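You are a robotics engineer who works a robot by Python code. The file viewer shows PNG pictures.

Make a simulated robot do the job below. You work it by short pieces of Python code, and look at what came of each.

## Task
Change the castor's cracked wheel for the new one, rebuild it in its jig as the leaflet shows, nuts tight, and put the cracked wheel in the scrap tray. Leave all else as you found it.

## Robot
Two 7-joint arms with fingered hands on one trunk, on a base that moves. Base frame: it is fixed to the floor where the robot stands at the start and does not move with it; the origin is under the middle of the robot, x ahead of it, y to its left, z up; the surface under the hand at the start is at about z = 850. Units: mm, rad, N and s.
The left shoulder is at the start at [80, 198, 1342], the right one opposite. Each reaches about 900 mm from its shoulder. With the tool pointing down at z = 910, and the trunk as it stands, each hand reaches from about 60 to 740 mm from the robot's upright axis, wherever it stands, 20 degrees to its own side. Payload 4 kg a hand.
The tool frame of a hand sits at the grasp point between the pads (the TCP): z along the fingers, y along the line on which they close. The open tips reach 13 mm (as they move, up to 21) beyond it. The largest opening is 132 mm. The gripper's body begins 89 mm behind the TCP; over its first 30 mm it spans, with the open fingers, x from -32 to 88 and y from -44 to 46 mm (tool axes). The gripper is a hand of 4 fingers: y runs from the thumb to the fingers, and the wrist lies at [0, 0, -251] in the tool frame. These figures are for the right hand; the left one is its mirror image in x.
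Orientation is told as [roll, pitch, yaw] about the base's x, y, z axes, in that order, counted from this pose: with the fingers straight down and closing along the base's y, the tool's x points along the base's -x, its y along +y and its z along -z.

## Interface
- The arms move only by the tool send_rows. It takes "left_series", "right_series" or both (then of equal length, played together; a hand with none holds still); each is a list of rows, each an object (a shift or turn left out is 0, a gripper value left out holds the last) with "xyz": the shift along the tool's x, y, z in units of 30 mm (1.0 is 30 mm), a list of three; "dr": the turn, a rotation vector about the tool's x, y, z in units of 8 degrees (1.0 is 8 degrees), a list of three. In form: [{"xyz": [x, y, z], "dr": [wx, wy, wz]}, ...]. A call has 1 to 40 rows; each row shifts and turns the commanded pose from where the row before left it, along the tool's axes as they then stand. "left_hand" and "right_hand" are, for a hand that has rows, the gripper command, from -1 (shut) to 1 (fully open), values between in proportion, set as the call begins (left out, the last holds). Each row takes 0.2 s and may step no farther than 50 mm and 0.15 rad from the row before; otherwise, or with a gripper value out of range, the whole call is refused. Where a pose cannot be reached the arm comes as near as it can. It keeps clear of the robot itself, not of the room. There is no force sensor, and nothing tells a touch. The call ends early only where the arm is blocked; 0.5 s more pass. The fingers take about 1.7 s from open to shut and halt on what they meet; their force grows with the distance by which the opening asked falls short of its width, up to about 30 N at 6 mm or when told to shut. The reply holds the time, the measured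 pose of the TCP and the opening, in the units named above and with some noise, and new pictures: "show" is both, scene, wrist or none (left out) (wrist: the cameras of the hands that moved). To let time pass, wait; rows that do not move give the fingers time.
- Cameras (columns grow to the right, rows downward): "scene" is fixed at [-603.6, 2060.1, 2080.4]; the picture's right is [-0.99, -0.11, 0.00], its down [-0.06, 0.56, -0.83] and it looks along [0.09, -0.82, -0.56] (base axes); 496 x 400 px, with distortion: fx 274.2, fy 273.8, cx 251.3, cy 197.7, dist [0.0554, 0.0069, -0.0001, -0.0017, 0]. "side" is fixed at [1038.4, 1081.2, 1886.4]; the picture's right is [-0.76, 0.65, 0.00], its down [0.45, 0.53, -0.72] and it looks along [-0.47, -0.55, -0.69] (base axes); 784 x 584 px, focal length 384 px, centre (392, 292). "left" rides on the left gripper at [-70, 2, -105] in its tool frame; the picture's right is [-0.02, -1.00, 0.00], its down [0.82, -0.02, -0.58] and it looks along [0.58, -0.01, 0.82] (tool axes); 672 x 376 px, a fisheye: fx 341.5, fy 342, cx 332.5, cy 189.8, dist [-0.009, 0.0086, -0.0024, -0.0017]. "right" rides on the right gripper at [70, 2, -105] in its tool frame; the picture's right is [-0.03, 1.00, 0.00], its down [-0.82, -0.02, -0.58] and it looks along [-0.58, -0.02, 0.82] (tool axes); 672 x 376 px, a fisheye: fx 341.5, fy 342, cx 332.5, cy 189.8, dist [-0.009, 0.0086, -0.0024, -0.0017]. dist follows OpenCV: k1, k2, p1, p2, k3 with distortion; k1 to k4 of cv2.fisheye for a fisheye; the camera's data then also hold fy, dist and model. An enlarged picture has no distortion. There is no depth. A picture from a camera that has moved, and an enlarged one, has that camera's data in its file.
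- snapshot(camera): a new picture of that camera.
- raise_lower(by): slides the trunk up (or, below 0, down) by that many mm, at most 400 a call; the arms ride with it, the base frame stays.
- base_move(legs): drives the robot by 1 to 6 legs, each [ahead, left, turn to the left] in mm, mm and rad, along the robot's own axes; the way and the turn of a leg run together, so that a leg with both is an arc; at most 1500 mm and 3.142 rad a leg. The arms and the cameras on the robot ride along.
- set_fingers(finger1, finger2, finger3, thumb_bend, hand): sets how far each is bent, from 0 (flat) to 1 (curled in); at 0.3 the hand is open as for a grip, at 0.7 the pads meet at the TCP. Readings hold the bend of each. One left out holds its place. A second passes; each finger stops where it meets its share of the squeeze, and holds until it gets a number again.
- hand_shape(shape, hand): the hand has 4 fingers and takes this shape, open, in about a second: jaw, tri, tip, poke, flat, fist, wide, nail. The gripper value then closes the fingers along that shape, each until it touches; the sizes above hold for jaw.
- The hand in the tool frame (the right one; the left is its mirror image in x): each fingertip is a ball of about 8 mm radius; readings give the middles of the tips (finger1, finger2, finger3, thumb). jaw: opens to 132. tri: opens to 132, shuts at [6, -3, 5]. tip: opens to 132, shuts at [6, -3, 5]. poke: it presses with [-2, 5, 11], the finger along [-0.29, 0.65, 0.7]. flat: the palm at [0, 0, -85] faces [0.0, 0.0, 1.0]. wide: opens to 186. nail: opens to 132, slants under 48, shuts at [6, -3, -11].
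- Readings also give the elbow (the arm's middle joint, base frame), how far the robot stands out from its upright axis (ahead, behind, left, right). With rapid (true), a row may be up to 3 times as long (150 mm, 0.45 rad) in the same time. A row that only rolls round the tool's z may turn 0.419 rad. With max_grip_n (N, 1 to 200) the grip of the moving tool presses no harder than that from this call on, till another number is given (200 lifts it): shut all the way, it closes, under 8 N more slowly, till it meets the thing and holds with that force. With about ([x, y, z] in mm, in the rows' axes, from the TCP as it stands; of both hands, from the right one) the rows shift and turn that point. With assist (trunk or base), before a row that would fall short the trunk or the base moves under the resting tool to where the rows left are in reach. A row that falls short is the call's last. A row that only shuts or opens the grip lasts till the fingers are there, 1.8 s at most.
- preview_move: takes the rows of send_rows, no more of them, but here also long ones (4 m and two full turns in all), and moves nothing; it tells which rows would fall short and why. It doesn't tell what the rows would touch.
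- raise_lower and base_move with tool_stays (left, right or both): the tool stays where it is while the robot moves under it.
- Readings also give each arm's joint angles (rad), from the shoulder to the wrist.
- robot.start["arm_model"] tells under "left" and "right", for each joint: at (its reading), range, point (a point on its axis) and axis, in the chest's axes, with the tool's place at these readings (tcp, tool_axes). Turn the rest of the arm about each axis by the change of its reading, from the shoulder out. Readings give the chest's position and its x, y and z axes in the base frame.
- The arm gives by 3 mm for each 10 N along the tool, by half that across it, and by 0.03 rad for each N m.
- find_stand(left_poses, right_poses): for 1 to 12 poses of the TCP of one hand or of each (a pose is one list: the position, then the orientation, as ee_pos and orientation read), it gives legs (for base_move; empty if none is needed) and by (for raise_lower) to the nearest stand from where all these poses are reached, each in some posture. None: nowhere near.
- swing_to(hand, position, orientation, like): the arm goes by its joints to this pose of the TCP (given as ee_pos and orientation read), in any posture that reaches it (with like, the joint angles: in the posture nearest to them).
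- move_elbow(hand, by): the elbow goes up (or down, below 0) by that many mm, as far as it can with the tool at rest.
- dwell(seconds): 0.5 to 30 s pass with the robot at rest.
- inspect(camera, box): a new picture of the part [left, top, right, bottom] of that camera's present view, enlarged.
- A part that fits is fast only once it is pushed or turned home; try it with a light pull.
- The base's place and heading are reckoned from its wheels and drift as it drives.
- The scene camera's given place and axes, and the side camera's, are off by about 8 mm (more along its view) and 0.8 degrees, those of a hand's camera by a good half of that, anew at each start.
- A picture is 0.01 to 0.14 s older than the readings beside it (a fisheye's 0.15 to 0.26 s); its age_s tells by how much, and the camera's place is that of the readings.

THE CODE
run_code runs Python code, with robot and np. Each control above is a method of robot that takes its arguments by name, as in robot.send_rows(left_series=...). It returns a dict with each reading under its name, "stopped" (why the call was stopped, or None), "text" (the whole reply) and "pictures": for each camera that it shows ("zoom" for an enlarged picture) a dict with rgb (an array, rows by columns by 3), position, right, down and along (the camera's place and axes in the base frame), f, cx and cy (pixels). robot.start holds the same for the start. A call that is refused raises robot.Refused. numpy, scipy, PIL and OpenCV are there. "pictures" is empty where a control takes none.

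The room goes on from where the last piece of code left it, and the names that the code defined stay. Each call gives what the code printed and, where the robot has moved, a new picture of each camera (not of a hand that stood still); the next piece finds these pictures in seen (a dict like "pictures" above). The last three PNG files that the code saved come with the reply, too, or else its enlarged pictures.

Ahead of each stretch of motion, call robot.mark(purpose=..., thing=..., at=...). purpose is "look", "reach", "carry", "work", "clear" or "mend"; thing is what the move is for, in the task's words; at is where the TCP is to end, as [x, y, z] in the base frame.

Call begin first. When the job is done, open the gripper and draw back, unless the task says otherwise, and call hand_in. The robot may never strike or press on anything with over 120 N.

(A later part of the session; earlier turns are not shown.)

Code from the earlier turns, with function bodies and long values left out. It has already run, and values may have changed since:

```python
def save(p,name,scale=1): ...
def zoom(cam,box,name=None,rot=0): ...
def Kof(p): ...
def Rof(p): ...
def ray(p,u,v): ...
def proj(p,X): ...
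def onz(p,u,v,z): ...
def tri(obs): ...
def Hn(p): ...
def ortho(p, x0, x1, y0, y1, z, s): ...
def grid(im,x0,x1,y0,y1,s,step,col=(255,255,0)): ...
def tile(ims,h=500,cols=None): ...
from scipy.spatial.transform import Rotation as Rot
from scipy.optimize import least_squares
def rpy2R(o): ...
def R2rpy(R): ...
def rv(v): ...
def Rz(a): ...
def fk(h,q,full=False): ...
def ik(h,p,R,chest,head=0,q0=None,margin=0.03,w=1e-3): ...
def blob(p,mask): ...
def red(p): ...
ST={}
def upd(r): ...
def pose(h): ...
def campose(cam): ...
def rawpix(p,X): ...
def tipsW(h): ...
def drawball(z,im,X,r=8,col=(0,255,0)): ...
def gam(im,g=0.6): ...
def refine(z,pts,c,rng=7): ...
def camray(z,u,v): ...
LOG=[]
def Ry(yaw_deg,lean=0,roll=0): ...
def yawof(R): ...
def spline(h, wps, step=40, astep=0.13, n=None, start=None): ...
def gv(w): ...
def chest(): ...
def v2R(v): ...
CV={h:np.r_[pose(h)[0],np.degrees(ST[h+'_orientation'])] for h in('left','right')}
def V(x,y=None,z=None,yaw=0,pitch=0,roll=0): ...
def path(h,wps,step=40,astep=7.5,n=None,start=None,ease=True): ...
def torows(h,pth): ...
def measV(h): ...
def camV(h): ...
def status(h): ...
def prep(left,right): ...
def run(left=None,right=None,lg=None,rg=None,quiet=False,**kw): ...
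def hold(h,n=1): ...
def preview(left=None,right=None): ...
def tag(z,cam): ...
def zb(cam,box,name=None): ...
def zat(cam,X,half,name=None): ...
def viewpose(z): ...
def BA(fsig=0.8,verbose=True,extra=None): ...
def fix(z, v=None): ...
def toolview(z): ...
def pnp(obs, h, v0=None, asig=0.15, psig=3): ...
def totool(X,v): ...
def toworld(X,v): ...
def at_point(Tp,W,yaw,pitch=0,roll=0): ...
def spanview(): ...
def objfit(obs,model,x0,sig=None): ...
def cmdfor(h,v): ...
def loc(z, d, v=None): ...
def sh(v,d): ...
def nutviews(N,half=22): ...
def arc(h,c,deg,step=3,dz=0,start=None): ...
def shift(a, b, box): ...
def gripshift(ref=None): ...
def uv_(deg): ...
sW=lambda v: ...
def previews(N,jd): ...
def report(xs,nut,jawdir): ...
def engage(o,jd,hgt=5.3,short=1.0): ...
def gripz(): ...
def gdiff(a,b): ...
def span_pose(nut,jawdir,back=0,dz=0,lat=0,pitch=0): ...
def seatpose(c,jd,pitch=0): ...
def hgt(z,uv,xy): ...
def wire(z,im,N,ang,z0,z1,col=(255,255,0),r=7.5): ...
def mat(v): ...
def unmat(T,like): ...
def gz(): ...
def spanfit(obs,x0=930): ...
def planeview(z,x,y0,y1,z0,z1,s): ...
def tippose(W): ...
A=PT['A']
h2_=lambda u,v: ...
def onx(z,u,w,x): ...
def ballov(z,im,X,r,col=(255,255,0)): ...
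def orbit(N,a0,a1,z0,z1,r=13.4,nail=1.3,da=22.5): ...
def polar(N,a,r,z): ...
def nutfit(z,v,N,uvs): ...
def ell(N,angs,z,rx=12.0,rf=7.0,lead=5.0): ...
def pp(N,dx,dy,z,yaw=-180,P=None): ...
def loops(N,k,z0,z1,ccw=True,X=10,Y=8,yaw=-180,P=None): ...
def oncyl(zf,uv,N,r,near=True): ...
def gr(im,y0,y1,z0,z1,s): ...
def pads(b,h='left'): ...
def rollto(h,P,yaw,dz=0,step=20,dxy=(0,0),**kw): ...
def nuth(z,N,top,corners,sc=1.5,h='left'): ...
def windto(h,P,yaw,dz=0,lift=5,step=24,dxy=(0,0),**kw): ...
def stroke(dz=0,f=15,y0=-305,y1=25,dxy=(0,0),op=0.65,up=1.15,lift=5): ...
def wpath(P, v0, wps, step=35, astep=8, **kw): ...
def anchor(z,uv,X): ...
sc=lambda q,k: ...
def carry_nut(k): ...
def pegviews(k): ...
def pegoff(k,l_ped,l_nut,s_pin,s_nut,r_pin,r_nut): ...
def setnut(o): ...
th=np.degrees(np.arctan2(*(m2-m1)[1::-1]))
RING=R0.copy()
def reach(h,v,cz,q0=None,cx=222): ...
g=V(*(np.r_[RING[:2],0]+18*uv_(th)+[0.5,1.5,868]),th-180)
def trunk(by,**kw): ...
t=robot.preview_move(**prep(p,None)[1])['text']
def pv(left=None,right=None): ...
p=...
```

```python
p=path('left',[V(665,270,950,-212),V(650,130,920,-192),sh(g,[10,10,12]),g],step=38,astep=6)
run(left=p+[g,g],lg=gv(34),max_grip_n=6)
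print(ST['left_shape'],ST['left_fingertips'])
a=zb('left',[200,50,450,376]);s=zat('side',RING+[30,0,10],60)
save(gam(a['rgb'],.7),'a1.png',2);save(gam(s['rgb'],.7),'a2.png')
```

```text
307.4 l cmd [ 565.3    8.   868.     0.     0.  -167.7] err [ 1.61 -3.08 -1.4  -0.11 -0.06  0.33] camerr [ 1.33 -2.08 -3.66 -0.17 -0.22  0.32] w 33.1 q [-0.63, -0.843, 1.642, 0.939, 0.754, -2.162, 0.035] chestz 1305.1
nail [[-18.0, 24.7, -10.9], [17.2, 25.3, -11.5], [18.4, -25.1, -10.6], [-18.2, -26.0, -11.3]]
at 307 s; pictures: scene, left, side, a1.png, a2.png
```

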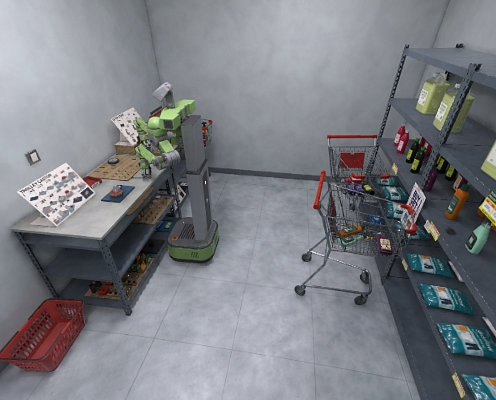

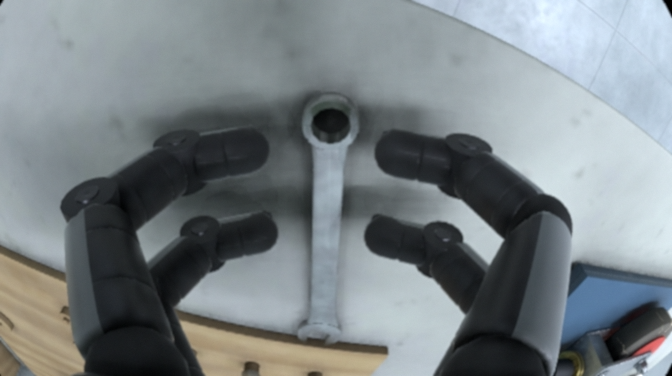

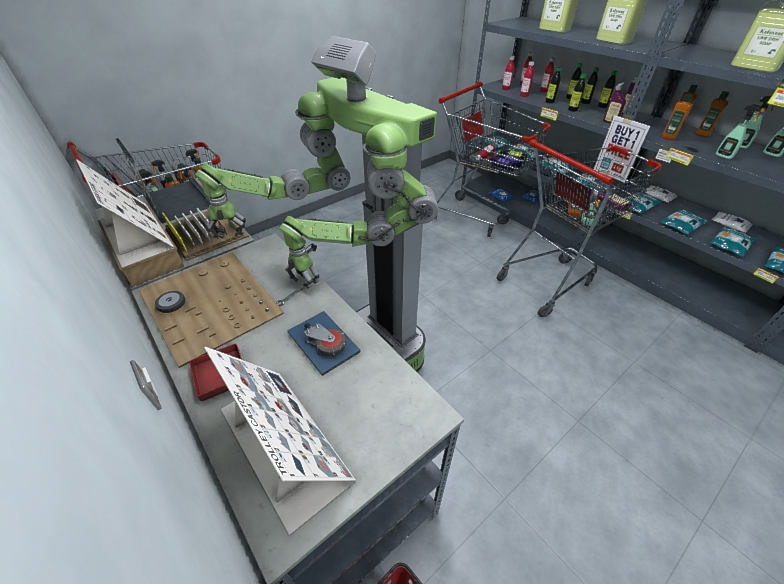

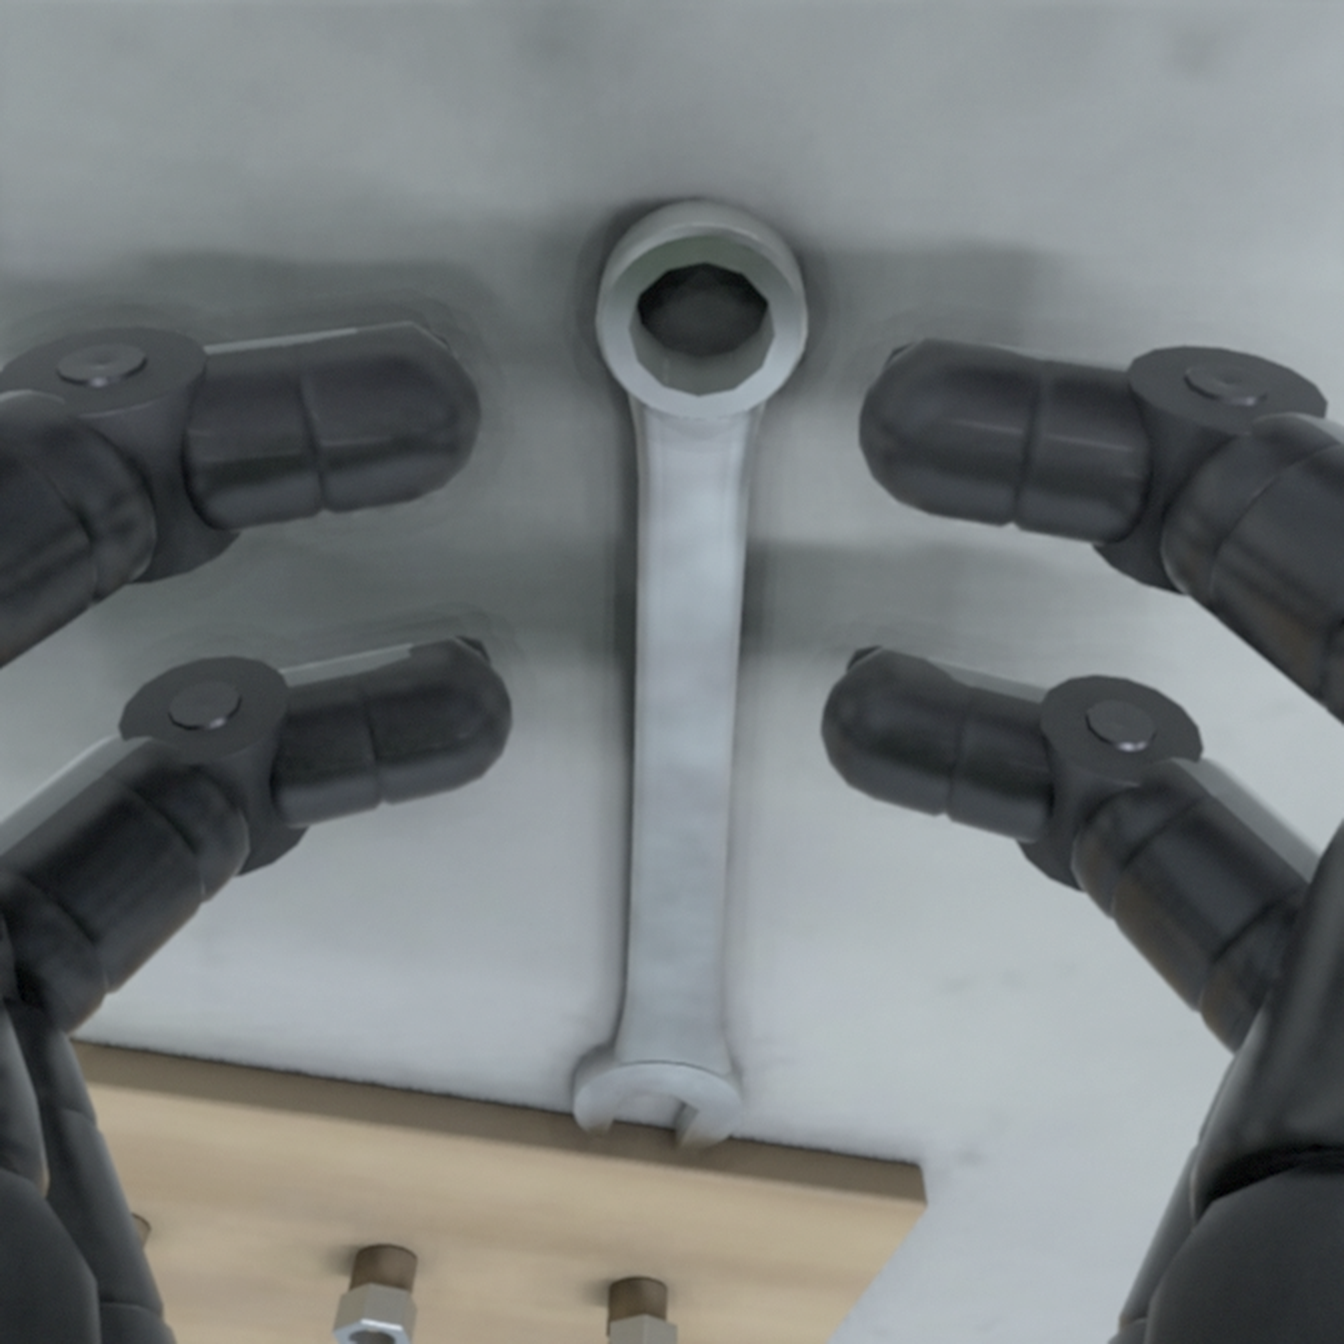

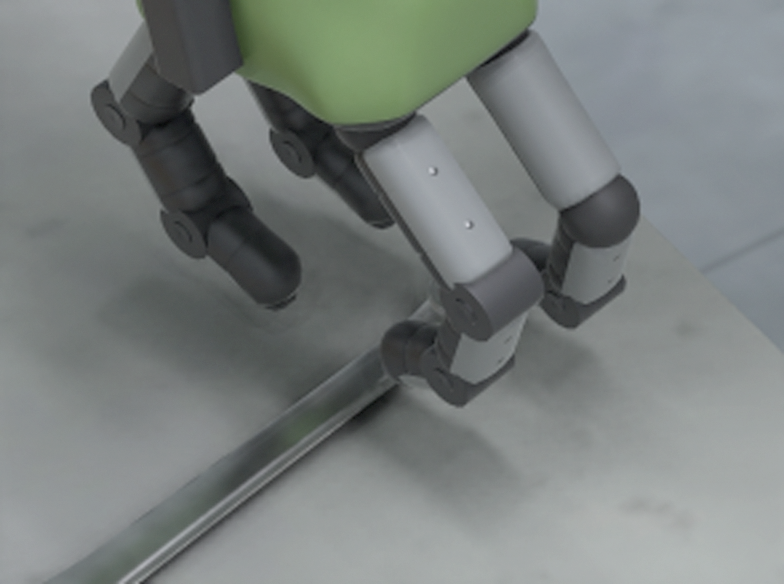

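```python
def fitshift(h,obsW,obsT,v0=None,rot=True):
    # obsW: [(hand view,uv,world point)], obsT: [(fixed calibrated view,uv,tool point)]
    v0=np.r_[CV[h][:3],(measV(h)[3:]+camV(h)[3:])/2] if v0 is None else v0
    def f(x):
        v=v0+x;E=[]
        for z,uv,X in obsW:
            zf=fix(z,v);E+=list(np.cross(np.asarray(X)-zf['position'],ray(zf,*uv))/0.3)
        for z,uv,T in obsT: E+=list(np.cross(toworld(T,v)-z['position'],ray(z,*uv))/0.5)
        return np.r_[E,x[:3]/3,x[3:]/0.15]
    s_=least_squares(f,np.zeros(6));v=v0+s_.x;print('fit',v.round(2),'d',(v-CV[h]).round(2),'res',np.abs(s_.fun[:-6]).max().round(1));return v
v=fitshift('left',[(a,h2_(702,316),RING)],[(fix(s),(272,276),[17.8,25.1,-11])])
af=fix(a,v)
for q,zz in(((702,316),859),((693,480),856.7),((684,800),856.7),((674,1020),856.7),((598,316),859),((807,316),859)): print(totool(onz(af,*h2_(*q),zz),v).round(2))
```

```text
fit [ 568.32    4.72  864.8    -0.13   -0.14 -167.39] d [ 3.03 -3.26 -3.2  -0.13 -0.14  0.36] res 1.8
[-21.4   -2.98   5.86]
[-0.77 -2.49  8.11]
[49.99 -2.34  7.98]
[99.89 -1.6   7.86]
[-21.1    7.41   5.84]
[-21.7  -13.46   5.89]
at 307 s; pictures: none, as the robot has not moved
```

```python
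c=CV['left'];d=v2R(c)@np.array([-3.2,-2.7,0]);g=sh(c,d+[0,0,-17.3]);g[5]-=0.55
run(left=[sh(g,[0,0,12]),sh(g,[0,0,6]),sh(g,[0,0,1.5]),g,g])
a0=zb('left',[200,50,450,376])
run(left=hold('left'),lg=-1,max_grip_n=6);print(ST['left_fingertips'])
a=zb('left',[200,50,450,376]);s=zat('side',RING+[30,0,10],60)
save(tile([gam(a0['rgb'],.7),gam(a['rgb'],.7)],950),'a1.png');save(gam(s['rgb'],.7),'a2.png')
```

```text
308.5 l cmd [ 561.6    9.9  850.7    0.     0.  -168.3] err [-0.09 -4.14 -1.2  -0.17 -0.17  0.36] camerr [ 2.44 -3.16 -2.28 -0.17 -0.31  0.28] w 33.1 q [-0.634, -0.843, 1.6, 0.951, 0.728, -2.117, 0.003] chestz 1305.1
310.0 l cmd [ 561.6    9.9  850.7    0.     0.  -168.3] err [ 0.41 -4.84 -0.4  -0.17 -0.17  0.36] camerr [ 2.37 -3.34 -1.69 -0.17 -0.24  0.28] w 12.2 q [-0.635, -0.845, 1.602, 0.951, 0.728, -2.117, 0.003] chestz 1305.1
[[-17.8, 14.1, -11.1], [18.1, 11.3, -10.4], [18.6, -13.1, -9.8], [-17.5, -17.2, -11.2]]
at 310 s; pictures: scene, left, side, a1.png, a2.png
```

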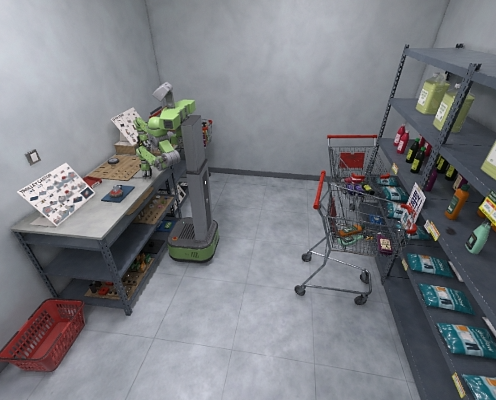

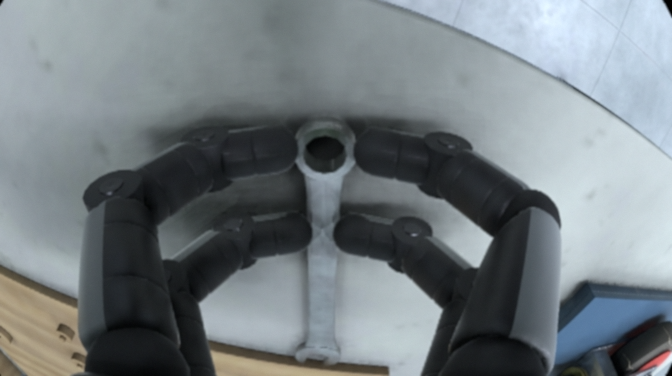

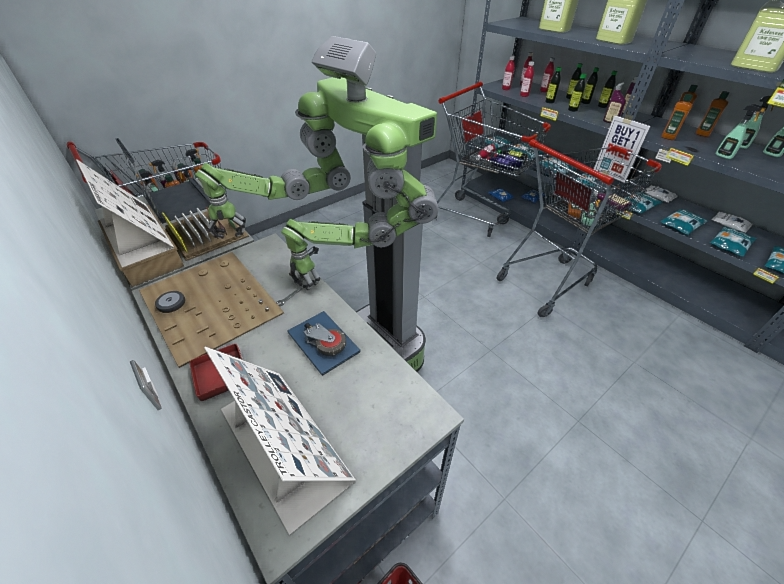

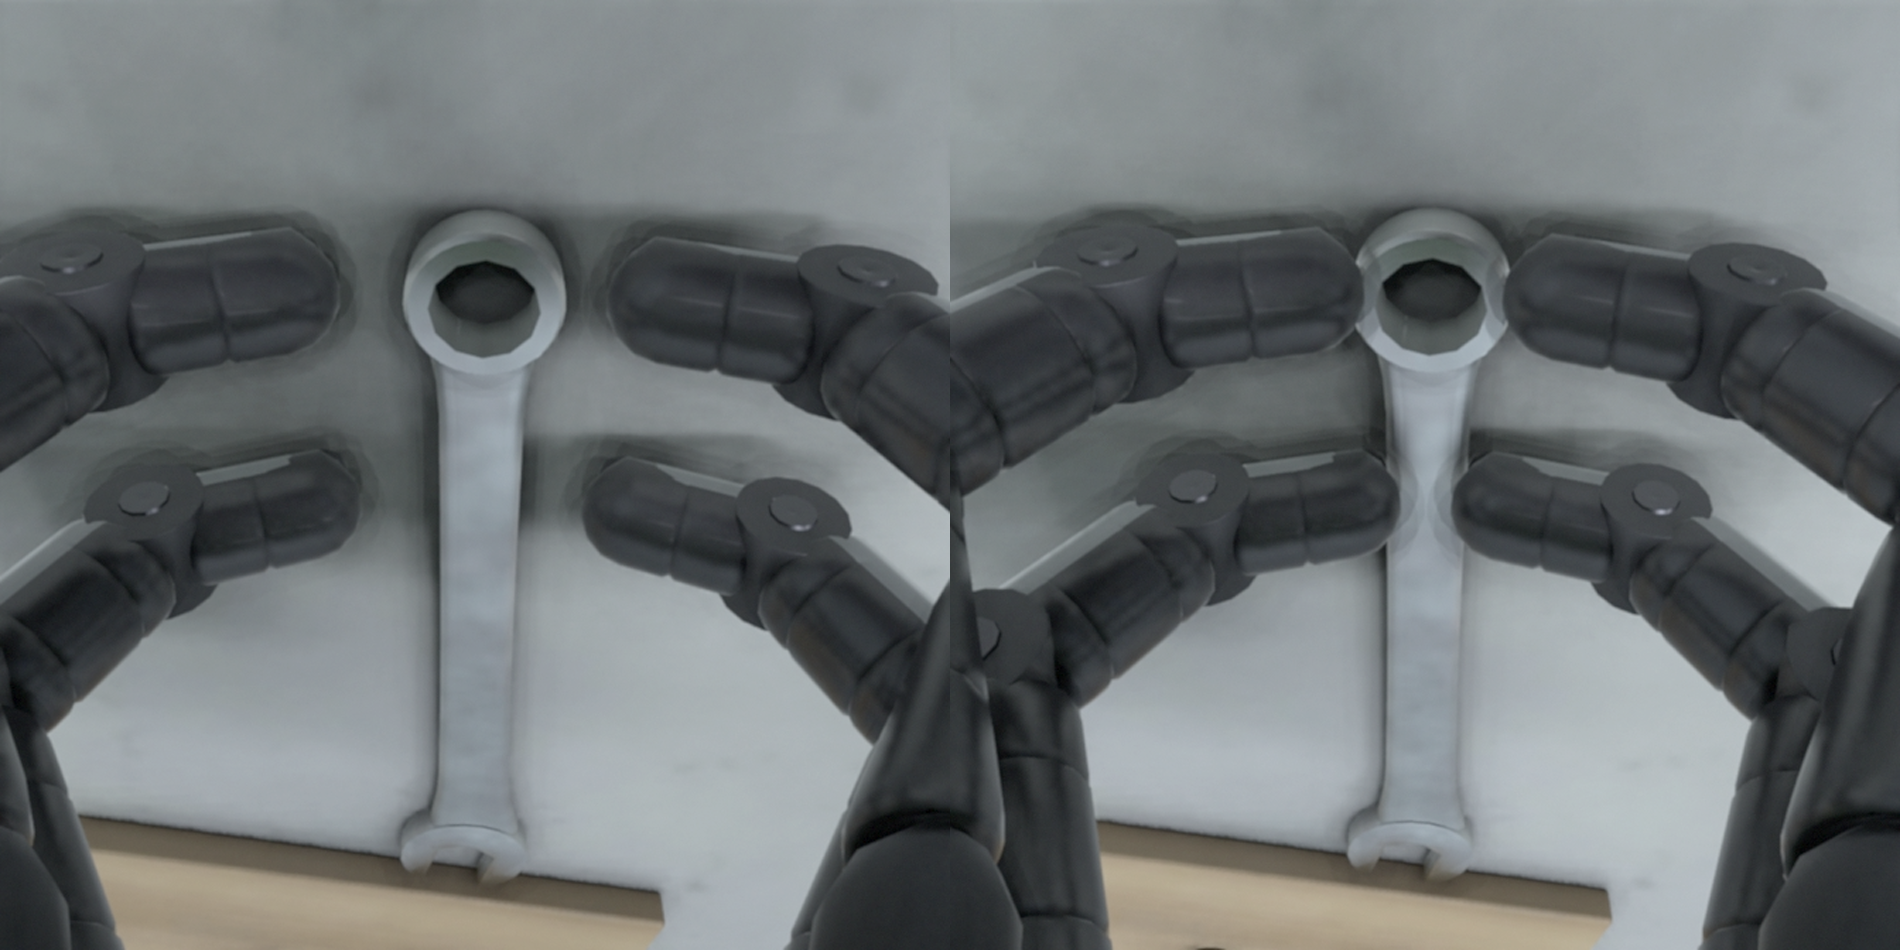

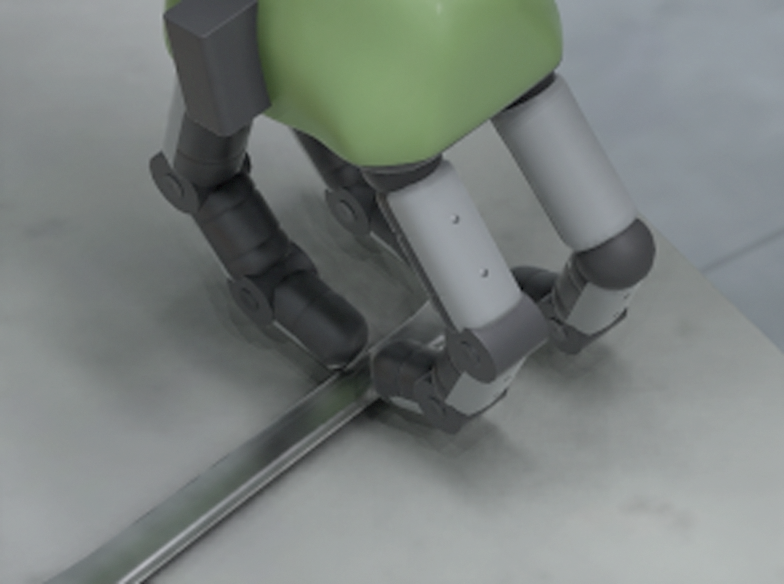

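```python
c=CV['left'];robot.mark(purpose='carry',thing='spanner',at=list(c[:3]+[0,0,20]))
run(left=[sh(c,[-0.5,0,4]),sh(c,[-1.5,0,12]),sh(c,[-2,0,20]),sh(c,[-2,0,20])]);print(ST['left_fingertips'])
a1=zb('left',[200,50,450,376]);s=zat('side',RING+[70,15,15],100)
save(tile([gam(a['rgb'],.7),gam(a1['rgb'],.7)],950),'a1.png');save(gam(s['rgb'],.7),'a2.png')
```

```text
311.1 l cmd [ 559.6    9.9  870.7    0.     0.  -168.3] err [ 0.31 -3.34 -1.1  -0.17 -0.29  0.36] camerr [ 0.66 -4.84 -1.02 -0.11 -0.35  0.41] w 11.9 q [-0.637, -0.85, 1.611, 1.018, 0.798, -2.231, 0.075] chestz 1301.7
[[-17.8, 14.1, -11.1], [17.8, 10.4, -11.5], [17.8, -12.0, -10.8], [-17.7, -15.5, -11.4]]
at 311 s; pictures: scene, left, side, a1.png, a2.png
```

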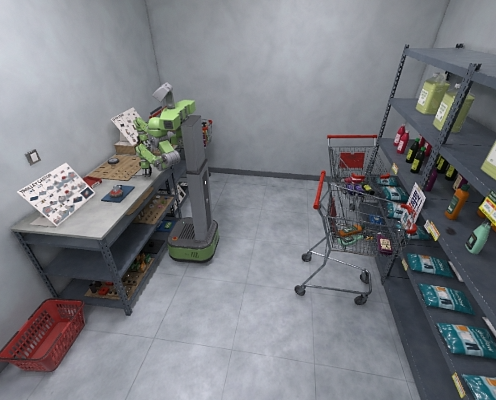

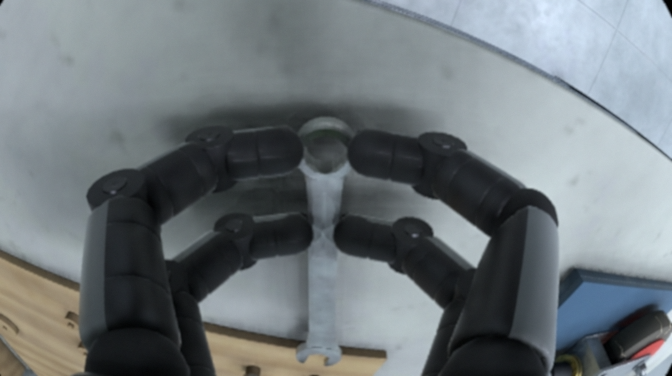

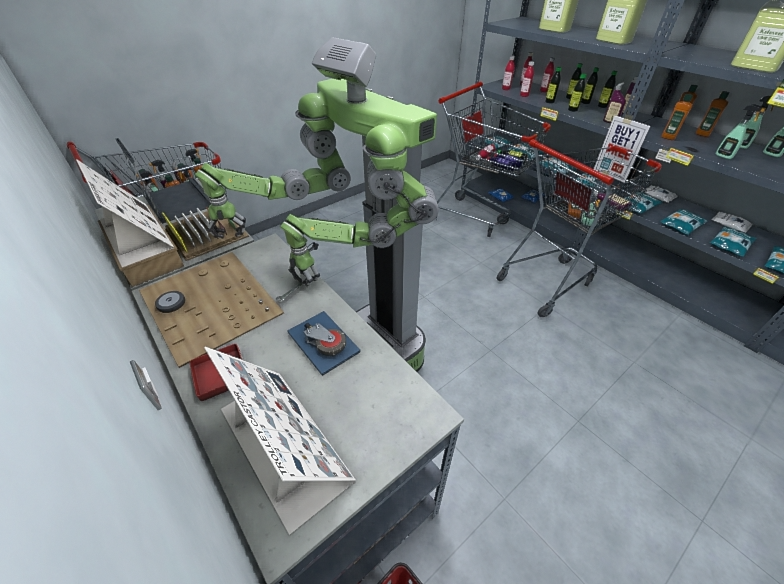

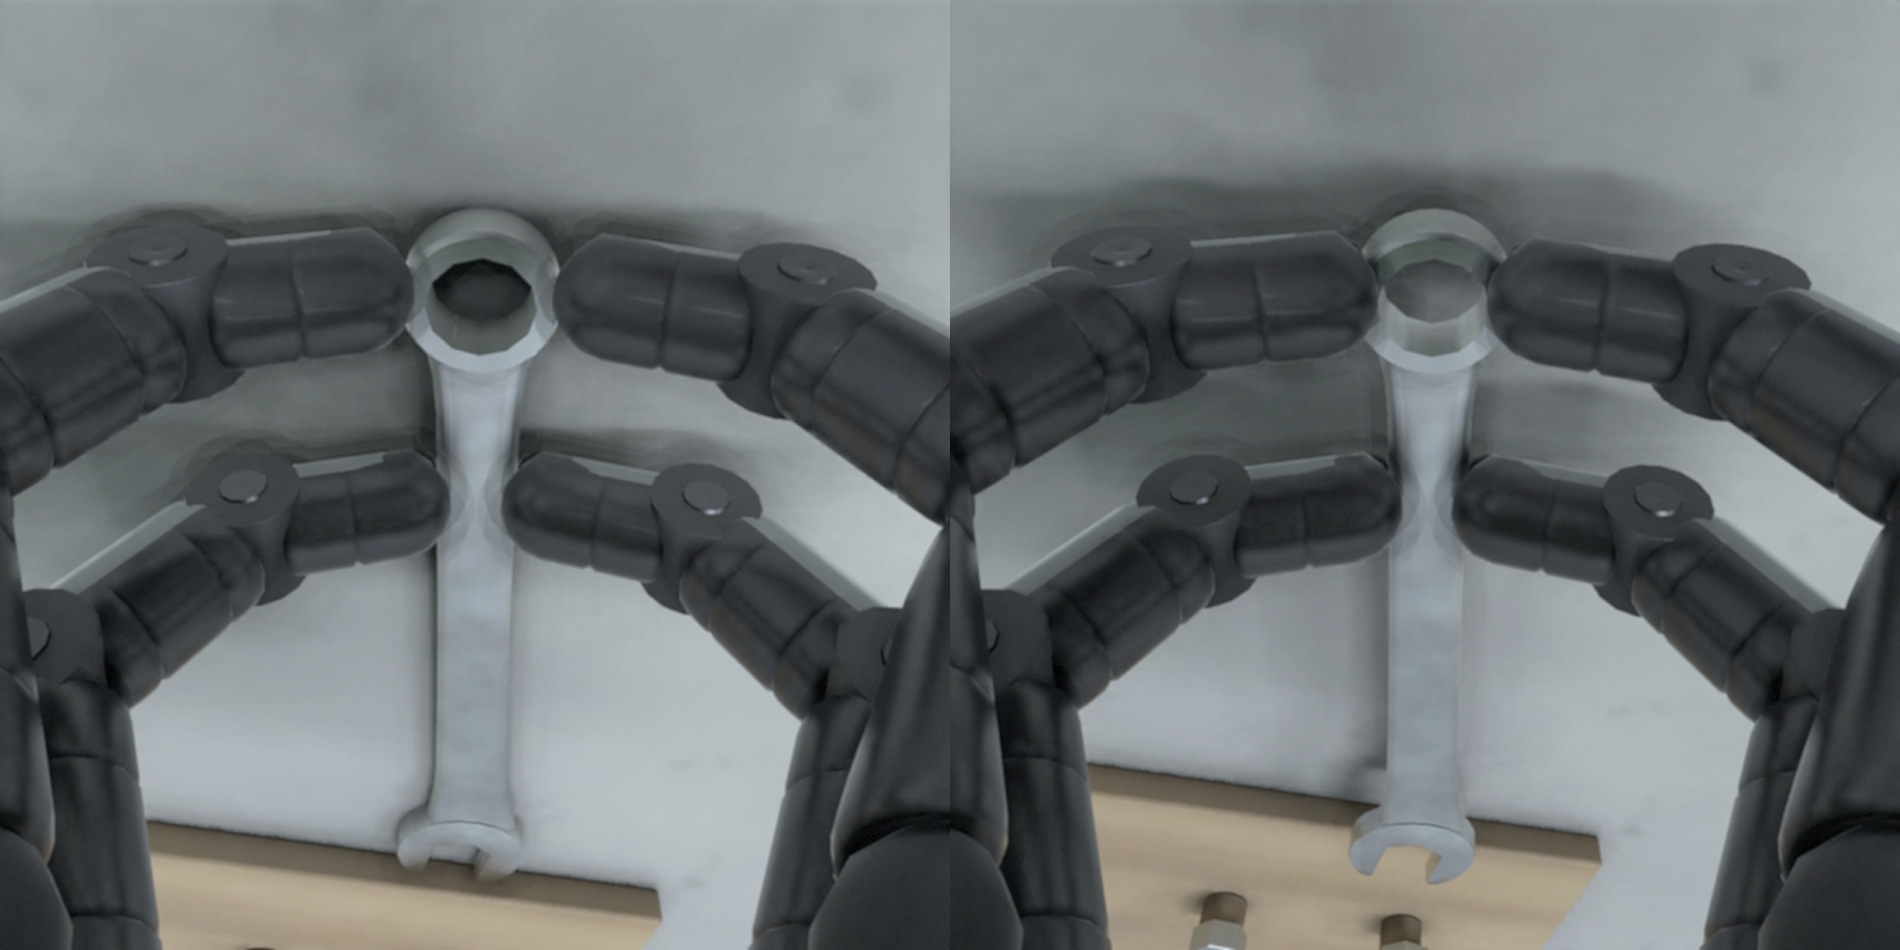

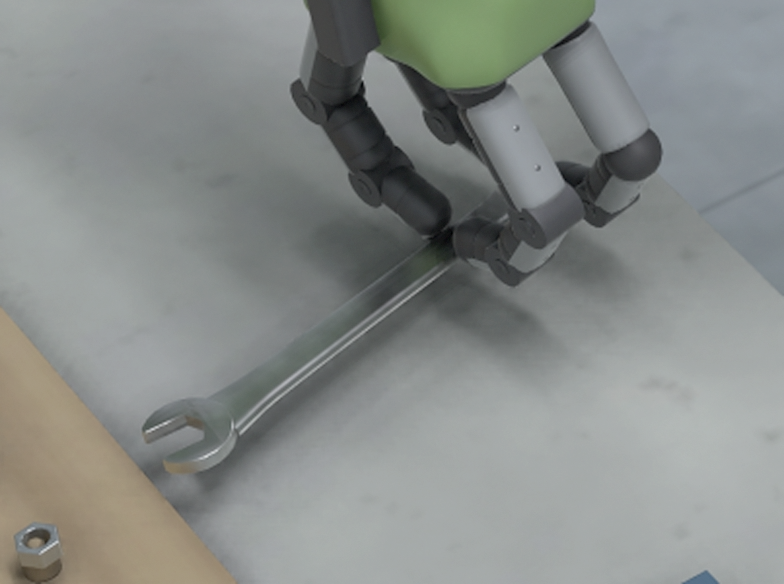

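```python
SF={'ring':np.array([0,0,4.2]),'tipA':np.array([163.2,2.8,3.2]),'tipB':np.array([159.3,-12.3,3.2]),'cA':np.array([148.4,5.5,3.2]),'cB':np.array([145.4,-7.3,3.2])};SEATF=np.array([151.2,-2.0,0])
vl=np.r_[(measV('left')+camV('left'))/2];kk=950/672
xs=objfit([(fix(a1,vl),{'ring':sc((484,303),kk),'tipA':sc((486,881),kk),'tipB':sc((418,873),kk)}),(fix(s),{'tipA':(167,466),'tipB':(146,431)})],SF,np.r_[RING[:2],875,0,0,12])
Rs=Rot.from_euler('xyz',xs[3:],degrees=True).as_matrix()
seatT=totool(xs[:3]+Rs@SEATF,vl);print(seatT,totool(xs[:3],vl),xs[5]-vl[5])
af=fix(a1,vl);print([totool(onz(af,*sc(q,kk),vl[2]+zz),vl).round(1) for q,zz in(((484,303),9.7),((486,881),8.7),((418,873),8.7))])
```

```text
obj [543.97   3.92 873.25  -1.75   1.05  11.93] res 2.8
[135.00394982   0.92888612  -1.64325393] [-16.17818613  -1.49942187  -3.51544312] 179.83904336760997
[array([-17.2,  -1.6,  -9.6]), array([136.8,  -4.8,  -9.4]), array([133.6,  11. ,  -9.5])]
at 311 s; pictures: none, as the robot has not moved
```

```python
seatT=np.array([134.5,0.9,-1.9]);JOFF=179.84-14.6;DL=np.array([0.5,-3.0,-1.2])
def lseat(N,jd,back,h=912.3,lat=0):
    return at_point(seatT,np.r_[N[:2],h]-back*uv_(jd)+lat*uv_(jd+90)-DL,jd-JOFF)
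g=lseat(A,124,24,h=913.5)
p=path('left',[V(590,25,905,-160),V(690,85,935,-110),V(770,200,940,-55),sh(g,[1,-3,14]),g],step=32,astep=7)
print(g,np.round([toworld(seatT,q) for q in p[::2]]))
if pv(p+arc('left',np.r_[A[:2],910],60,6,start=lseat(A,124,0))):
    robot.mark(purpose='carry',thing='spanner',at=list(g[:3]))
    run(left=p+[g,g]);print(ST['left_fingertips'])
    a=zb('left',[280,306,360,376]);s=zat('side',np.r_[A[:2],912]-12*uv_(124),36)
    save(gam(a['rgb'],.7),'a1.png',1.5);save(gam(s['rgb'],.7),'a2.png',1.5)
```

```text
[779.94183655 233.22941178 912.8          0.           0.         -41.24      ] [[699.  46. 884.]
 [727.  91. 914.]
 [740. 133. 925.]
 [743. 169. 932.]
 [739. 201. 936.]
 [732. 232. 938.]
 [722. 261. 940.]
 [711. 286. 941.]
 [699. 305. 942.]
 [686. 314. 939.]
 [679. 323. 915.]]
every row is in reach
315.7 l cmd [779.9 233.2 912.8   0.    0.  -41.2] err [-2.14 -2.63 -0.6  -0.23 -0.11  0.62] camerr [-3.07 -3.29 -1.88 -0.2  -0.15  0.57] w 11.0 q [0.072, -0.012, 1.473, 0.271, 0.75, -2.15, 1.539] chestz 1301.3
[[-18.0, 12.5, -10.9], [17.8, 10.4, -11.5], [18.4, -11.9, -10.2], [-17.7, -15.5, -11.4]]
at 316 s; pictures: scene, left, side, a1.png, a2.png
```

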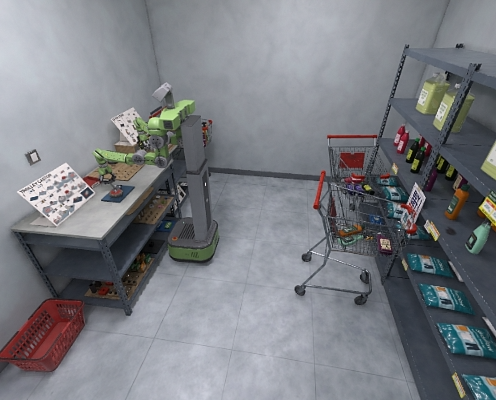

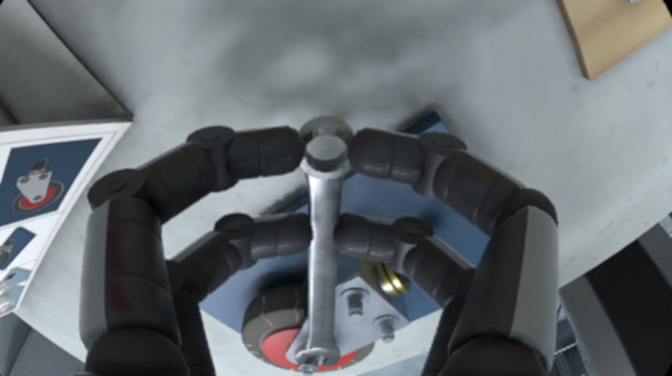

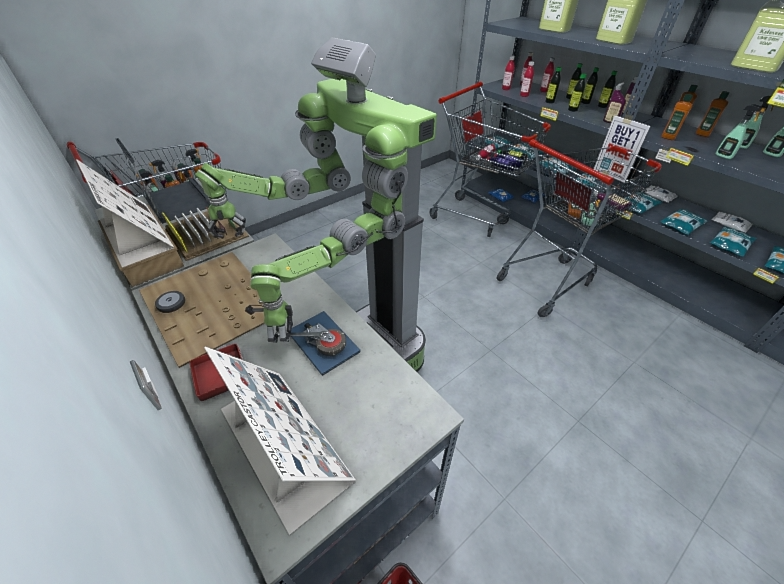

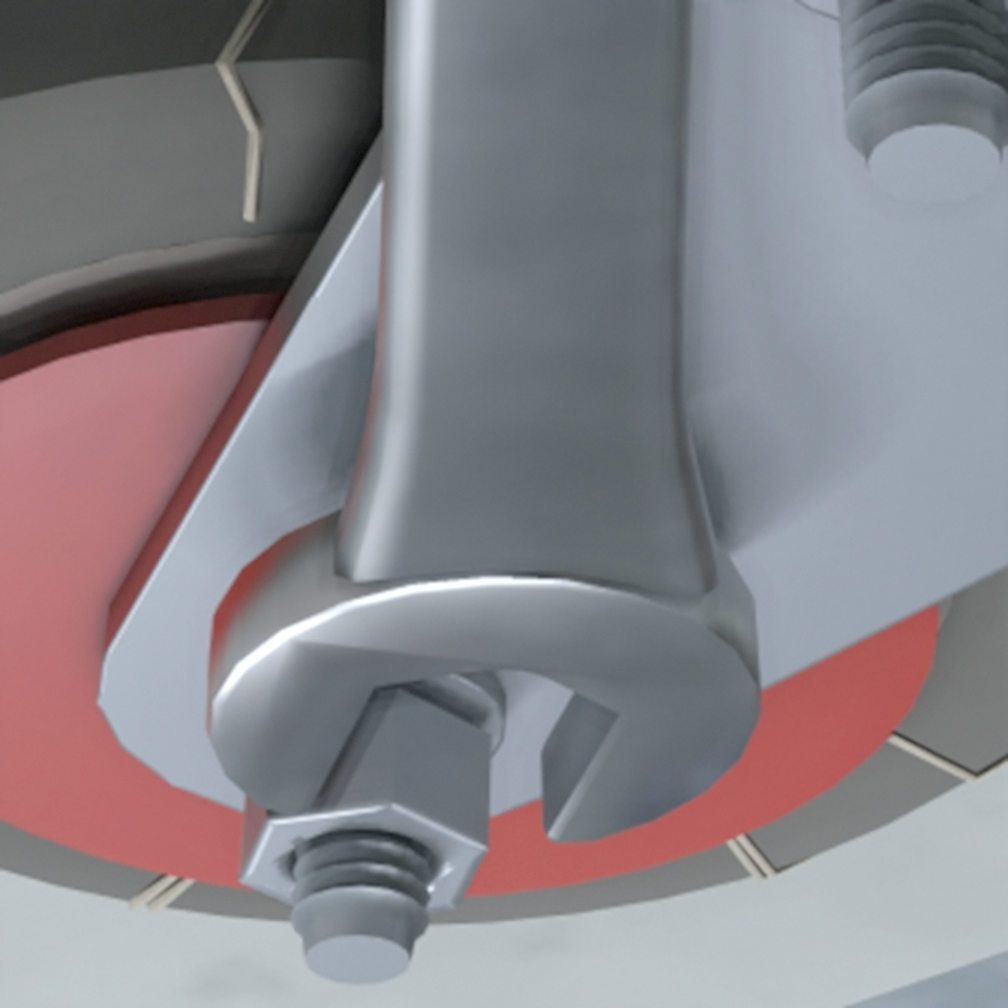

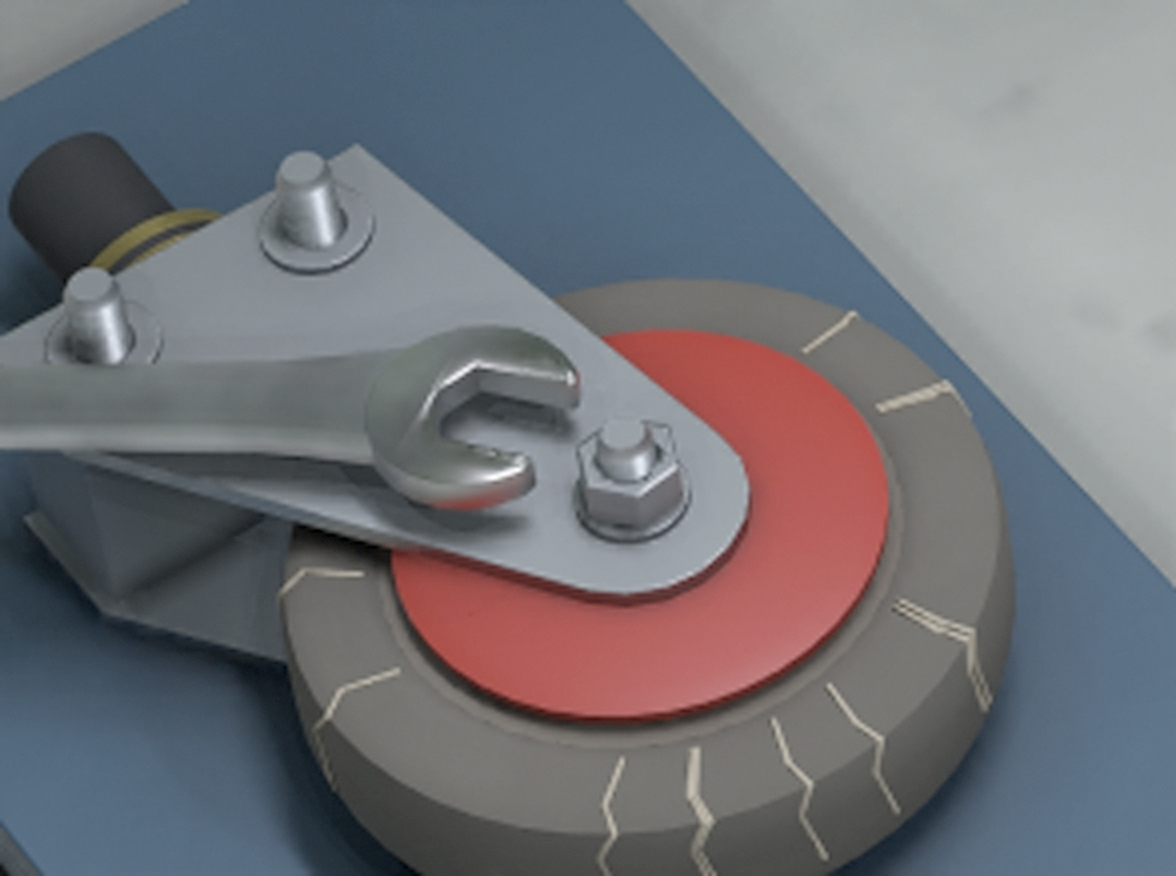

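```python
f15=lambda q:sc(q,1.5)
al=loc(a,{'A':f15((357,958)),'C':f15((934,163))});sl=loc(s,{'A':f15((622,433)),'B':f15((303,166)),'C':f15((93,284))})
dl={'tipA':(553,838),'tipB':(314,810),'cA':(619,713),'cB':(375,688)};ds={'tipA':(575,381),'tipB':(523,455),'cA':(477,367),'cB':(439,443)}
Pj={}
for k_ in dl:
    Pj[k_],e=tri([(al,*f15(dl[k_])),(sl,*f15(ds[k_]))]);d=Pj[k_]-np.r_[A[:2],0];print(k_,round(d@uv_(124),2),round(d@uv_(214),2),round(d[2],2),np.round(e,2))
for t_,c_ in(('tipA','cA'),('tipB','cB')): print(np.degrees(np.arctan2(*(Pj[t_]-Pj[c_])[1::-1])))
print([oncyl(al,f15(q),A,7.5) for q in((393,803),(488,846),(270,820))])
```

```text
loc left [-0.6  1.2 -0.5] [0.05 0.03 0.04] res 0.09
 loc side [0.1 0.1 0.2] [0.01 0.05 0.06] res 0.21
tipA -10.75 8.52 917.58 [0.27 0.27]
tipB -12.34 -5.72 918.47 [0.13 0.13]
cA -24.87 7.91 917.36 [0.02 0.02]
cB -24.63 -5.73 917.64 [0.42 0.42]
126.45403791701995
124.02143699262575
[(np.float64(915.23), np.float64(-55.0)), (np.float64(915.11), np.float64(-113.5)), (np.float64(915.41), np.float64(1.9))]
at 316 s; pictures: none, as the robot has not moved
```

```python
robot.mark(purpose='work',thing='nut',at=list(CV['left'][:3]+19.6*uv_(124.5)))
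p1=sh(CV['left'],3*uv_(124.5)+[0,0,-2.1]-1.2*uv_(214.5));p2=sh(p1,16.4*uv_(124.5))
run(left=[p1]+path('left',[p2],step=4.5,start=p1)+[p2]);print(ST['left_fingertips'])
a=zb('left',[280,306,360,376]);s=zat('side',np.r_[A[:2],912]-12*uv_(124),36)
save(tile([gam(a['rgb'],.7),gam(s['rgb'],.7)],800),'a1.png')
```

```text
317.2 l cmd [769.9 249.9 910.7   0.    0.  -41.2] err [-2.24 -2.   -1.3   0.06  0.17  0.56] camerr [-1.33 -1.64 -2.31  0.09  0.08  0.43] w 10.6 q [0.105, -0.061, 1.477, 0.342, 0.766, -2.19, 1.527] chestz 1299.4
[[-18.0, 12.5, -10.9], [17.8, 10.4, -11.5], [18.1, -13.2, -10.1], [-17.7, -15.5, -11.4]]
at 317 s; pictures: scene, left, side, a1.png
```

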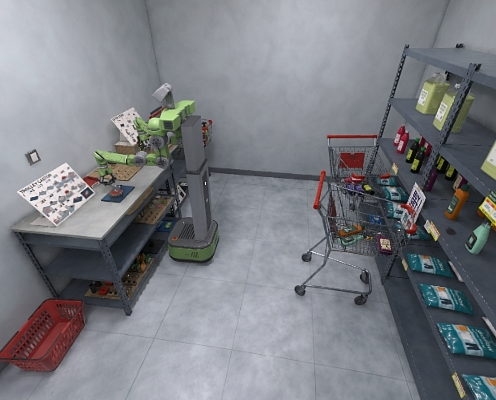

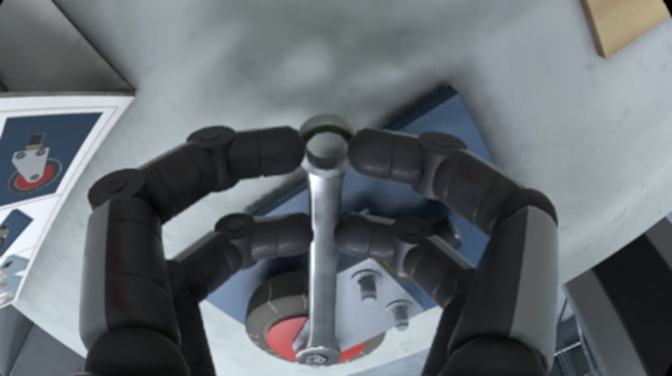

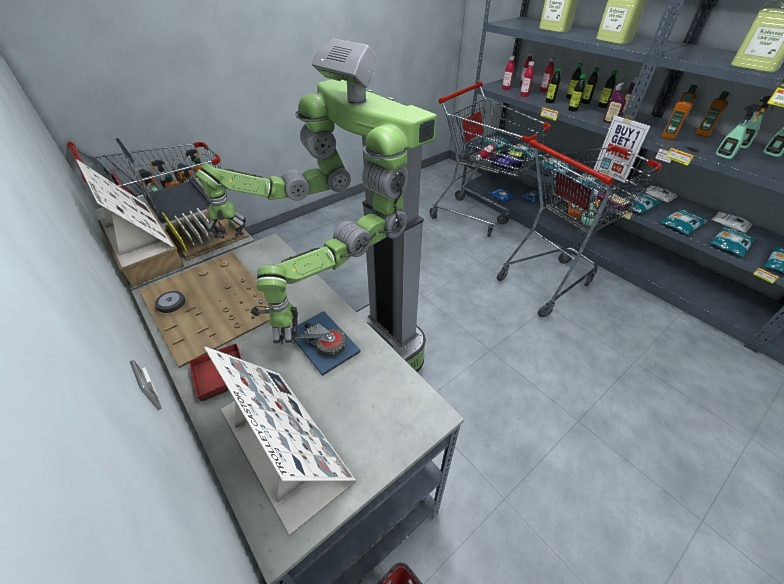

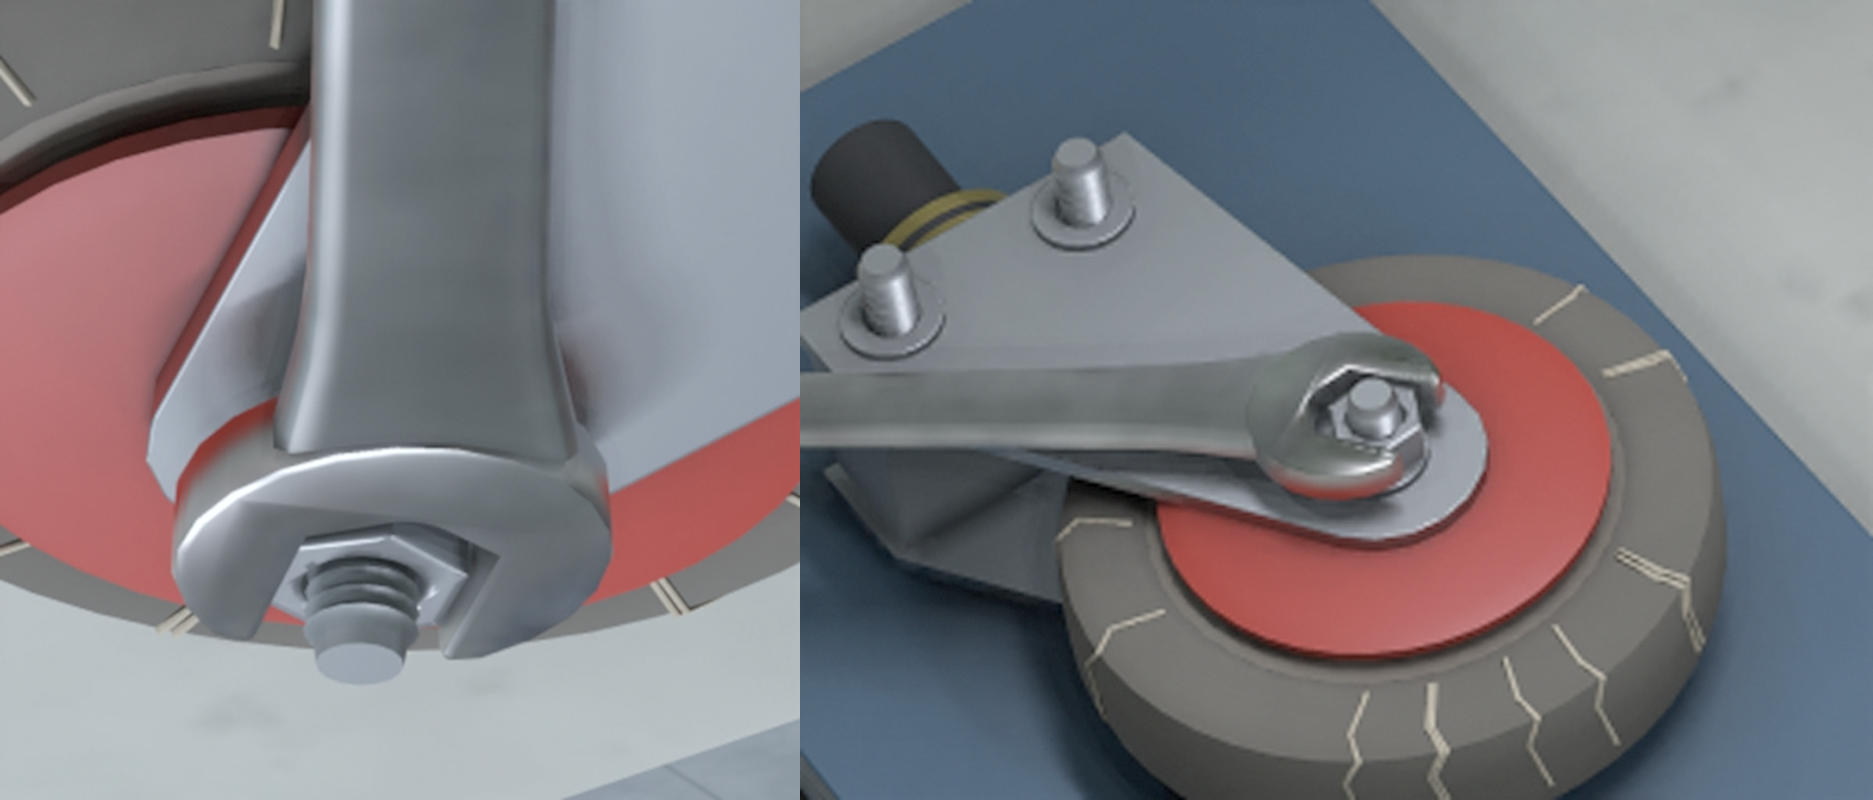

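```python
fl=lambda q:sc(q,800/672);fs=lambda q:sc(q,800/584)
al=loc(a,{'A':fl((358,663))});sl=loc(s,{'A':fs((570,394)),'B':fs((278,152)),'C':fs((82,260))})
for k_,ql,qs in(('tipA',(446,657),(637,380)),('tipB',(251,638),(591,452)),('cA',(499,555),(549,367))):
    X,e=tri([(al,*fl(ql)),(sl,*fs(qs))]);d=X-np.r_[A[:2],0];print(k_,round(d@uv_(124),2),round(d@uv_(214),2),round(d[2],2),np.round(e,2))
```

```text
loc left [-0.7 -0.9 -0.3] [ 0.01 -0.   -0.02] res 0.01
 loc side [ 0.2 -0.6 -0.9] [0.04 0.09 0.13] res 0.21
tipA 6.98 8.23 915.7 [0.32 0.32]
tipB 5.73 -6.46 916.62 [0.27 0.27]
cA -6.97 7.81 915.21 [0.15 0.15]
at 317 s; pictures: none, as the robot has not moved
```

```python
cen=toworld(seatT,CV['left'])+2.4*uv_(124.5)
st=sh(CV['left'],1.6*uv_(124.5)+[0,0,-0.5])
p=[arc('left',cen,d_,99,start=st)[0] for d_ in(1,3,6,9,12,15,18)]
run(left=p,max_grip_n=9);print(ST['left_fingertips'])
a=zb('left',[200,50,450,376]);s=zat('side',np.r_[A[:2],912]-12*uv_(124),36)
save(tile([gam(a['rgb'],.7),gam(s['rgb'],.7)],800),'a1.png')
```

```text
319.1 l cmd [791.9 286.8 910.2   0.    0.  -23.2] err [-2.3  -3.53 -1.1   0.17  0.    0.38] camerr [-2.12 -2.29 -1.65  0.01 -0.13  0.51] w 10.1 q [0.176, 0.089, 1.388, 0.246, 0.735, -2.129, 1.733] chestz 1297.7
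[[-18.0, 12.5, -10.9], [17.9, 10.4, -10.4], [18.0, -11.8, -10.8], [-17.7, -15.5, -11.4]]
at 319 s; pictures: scene, left, side, a1.png
```

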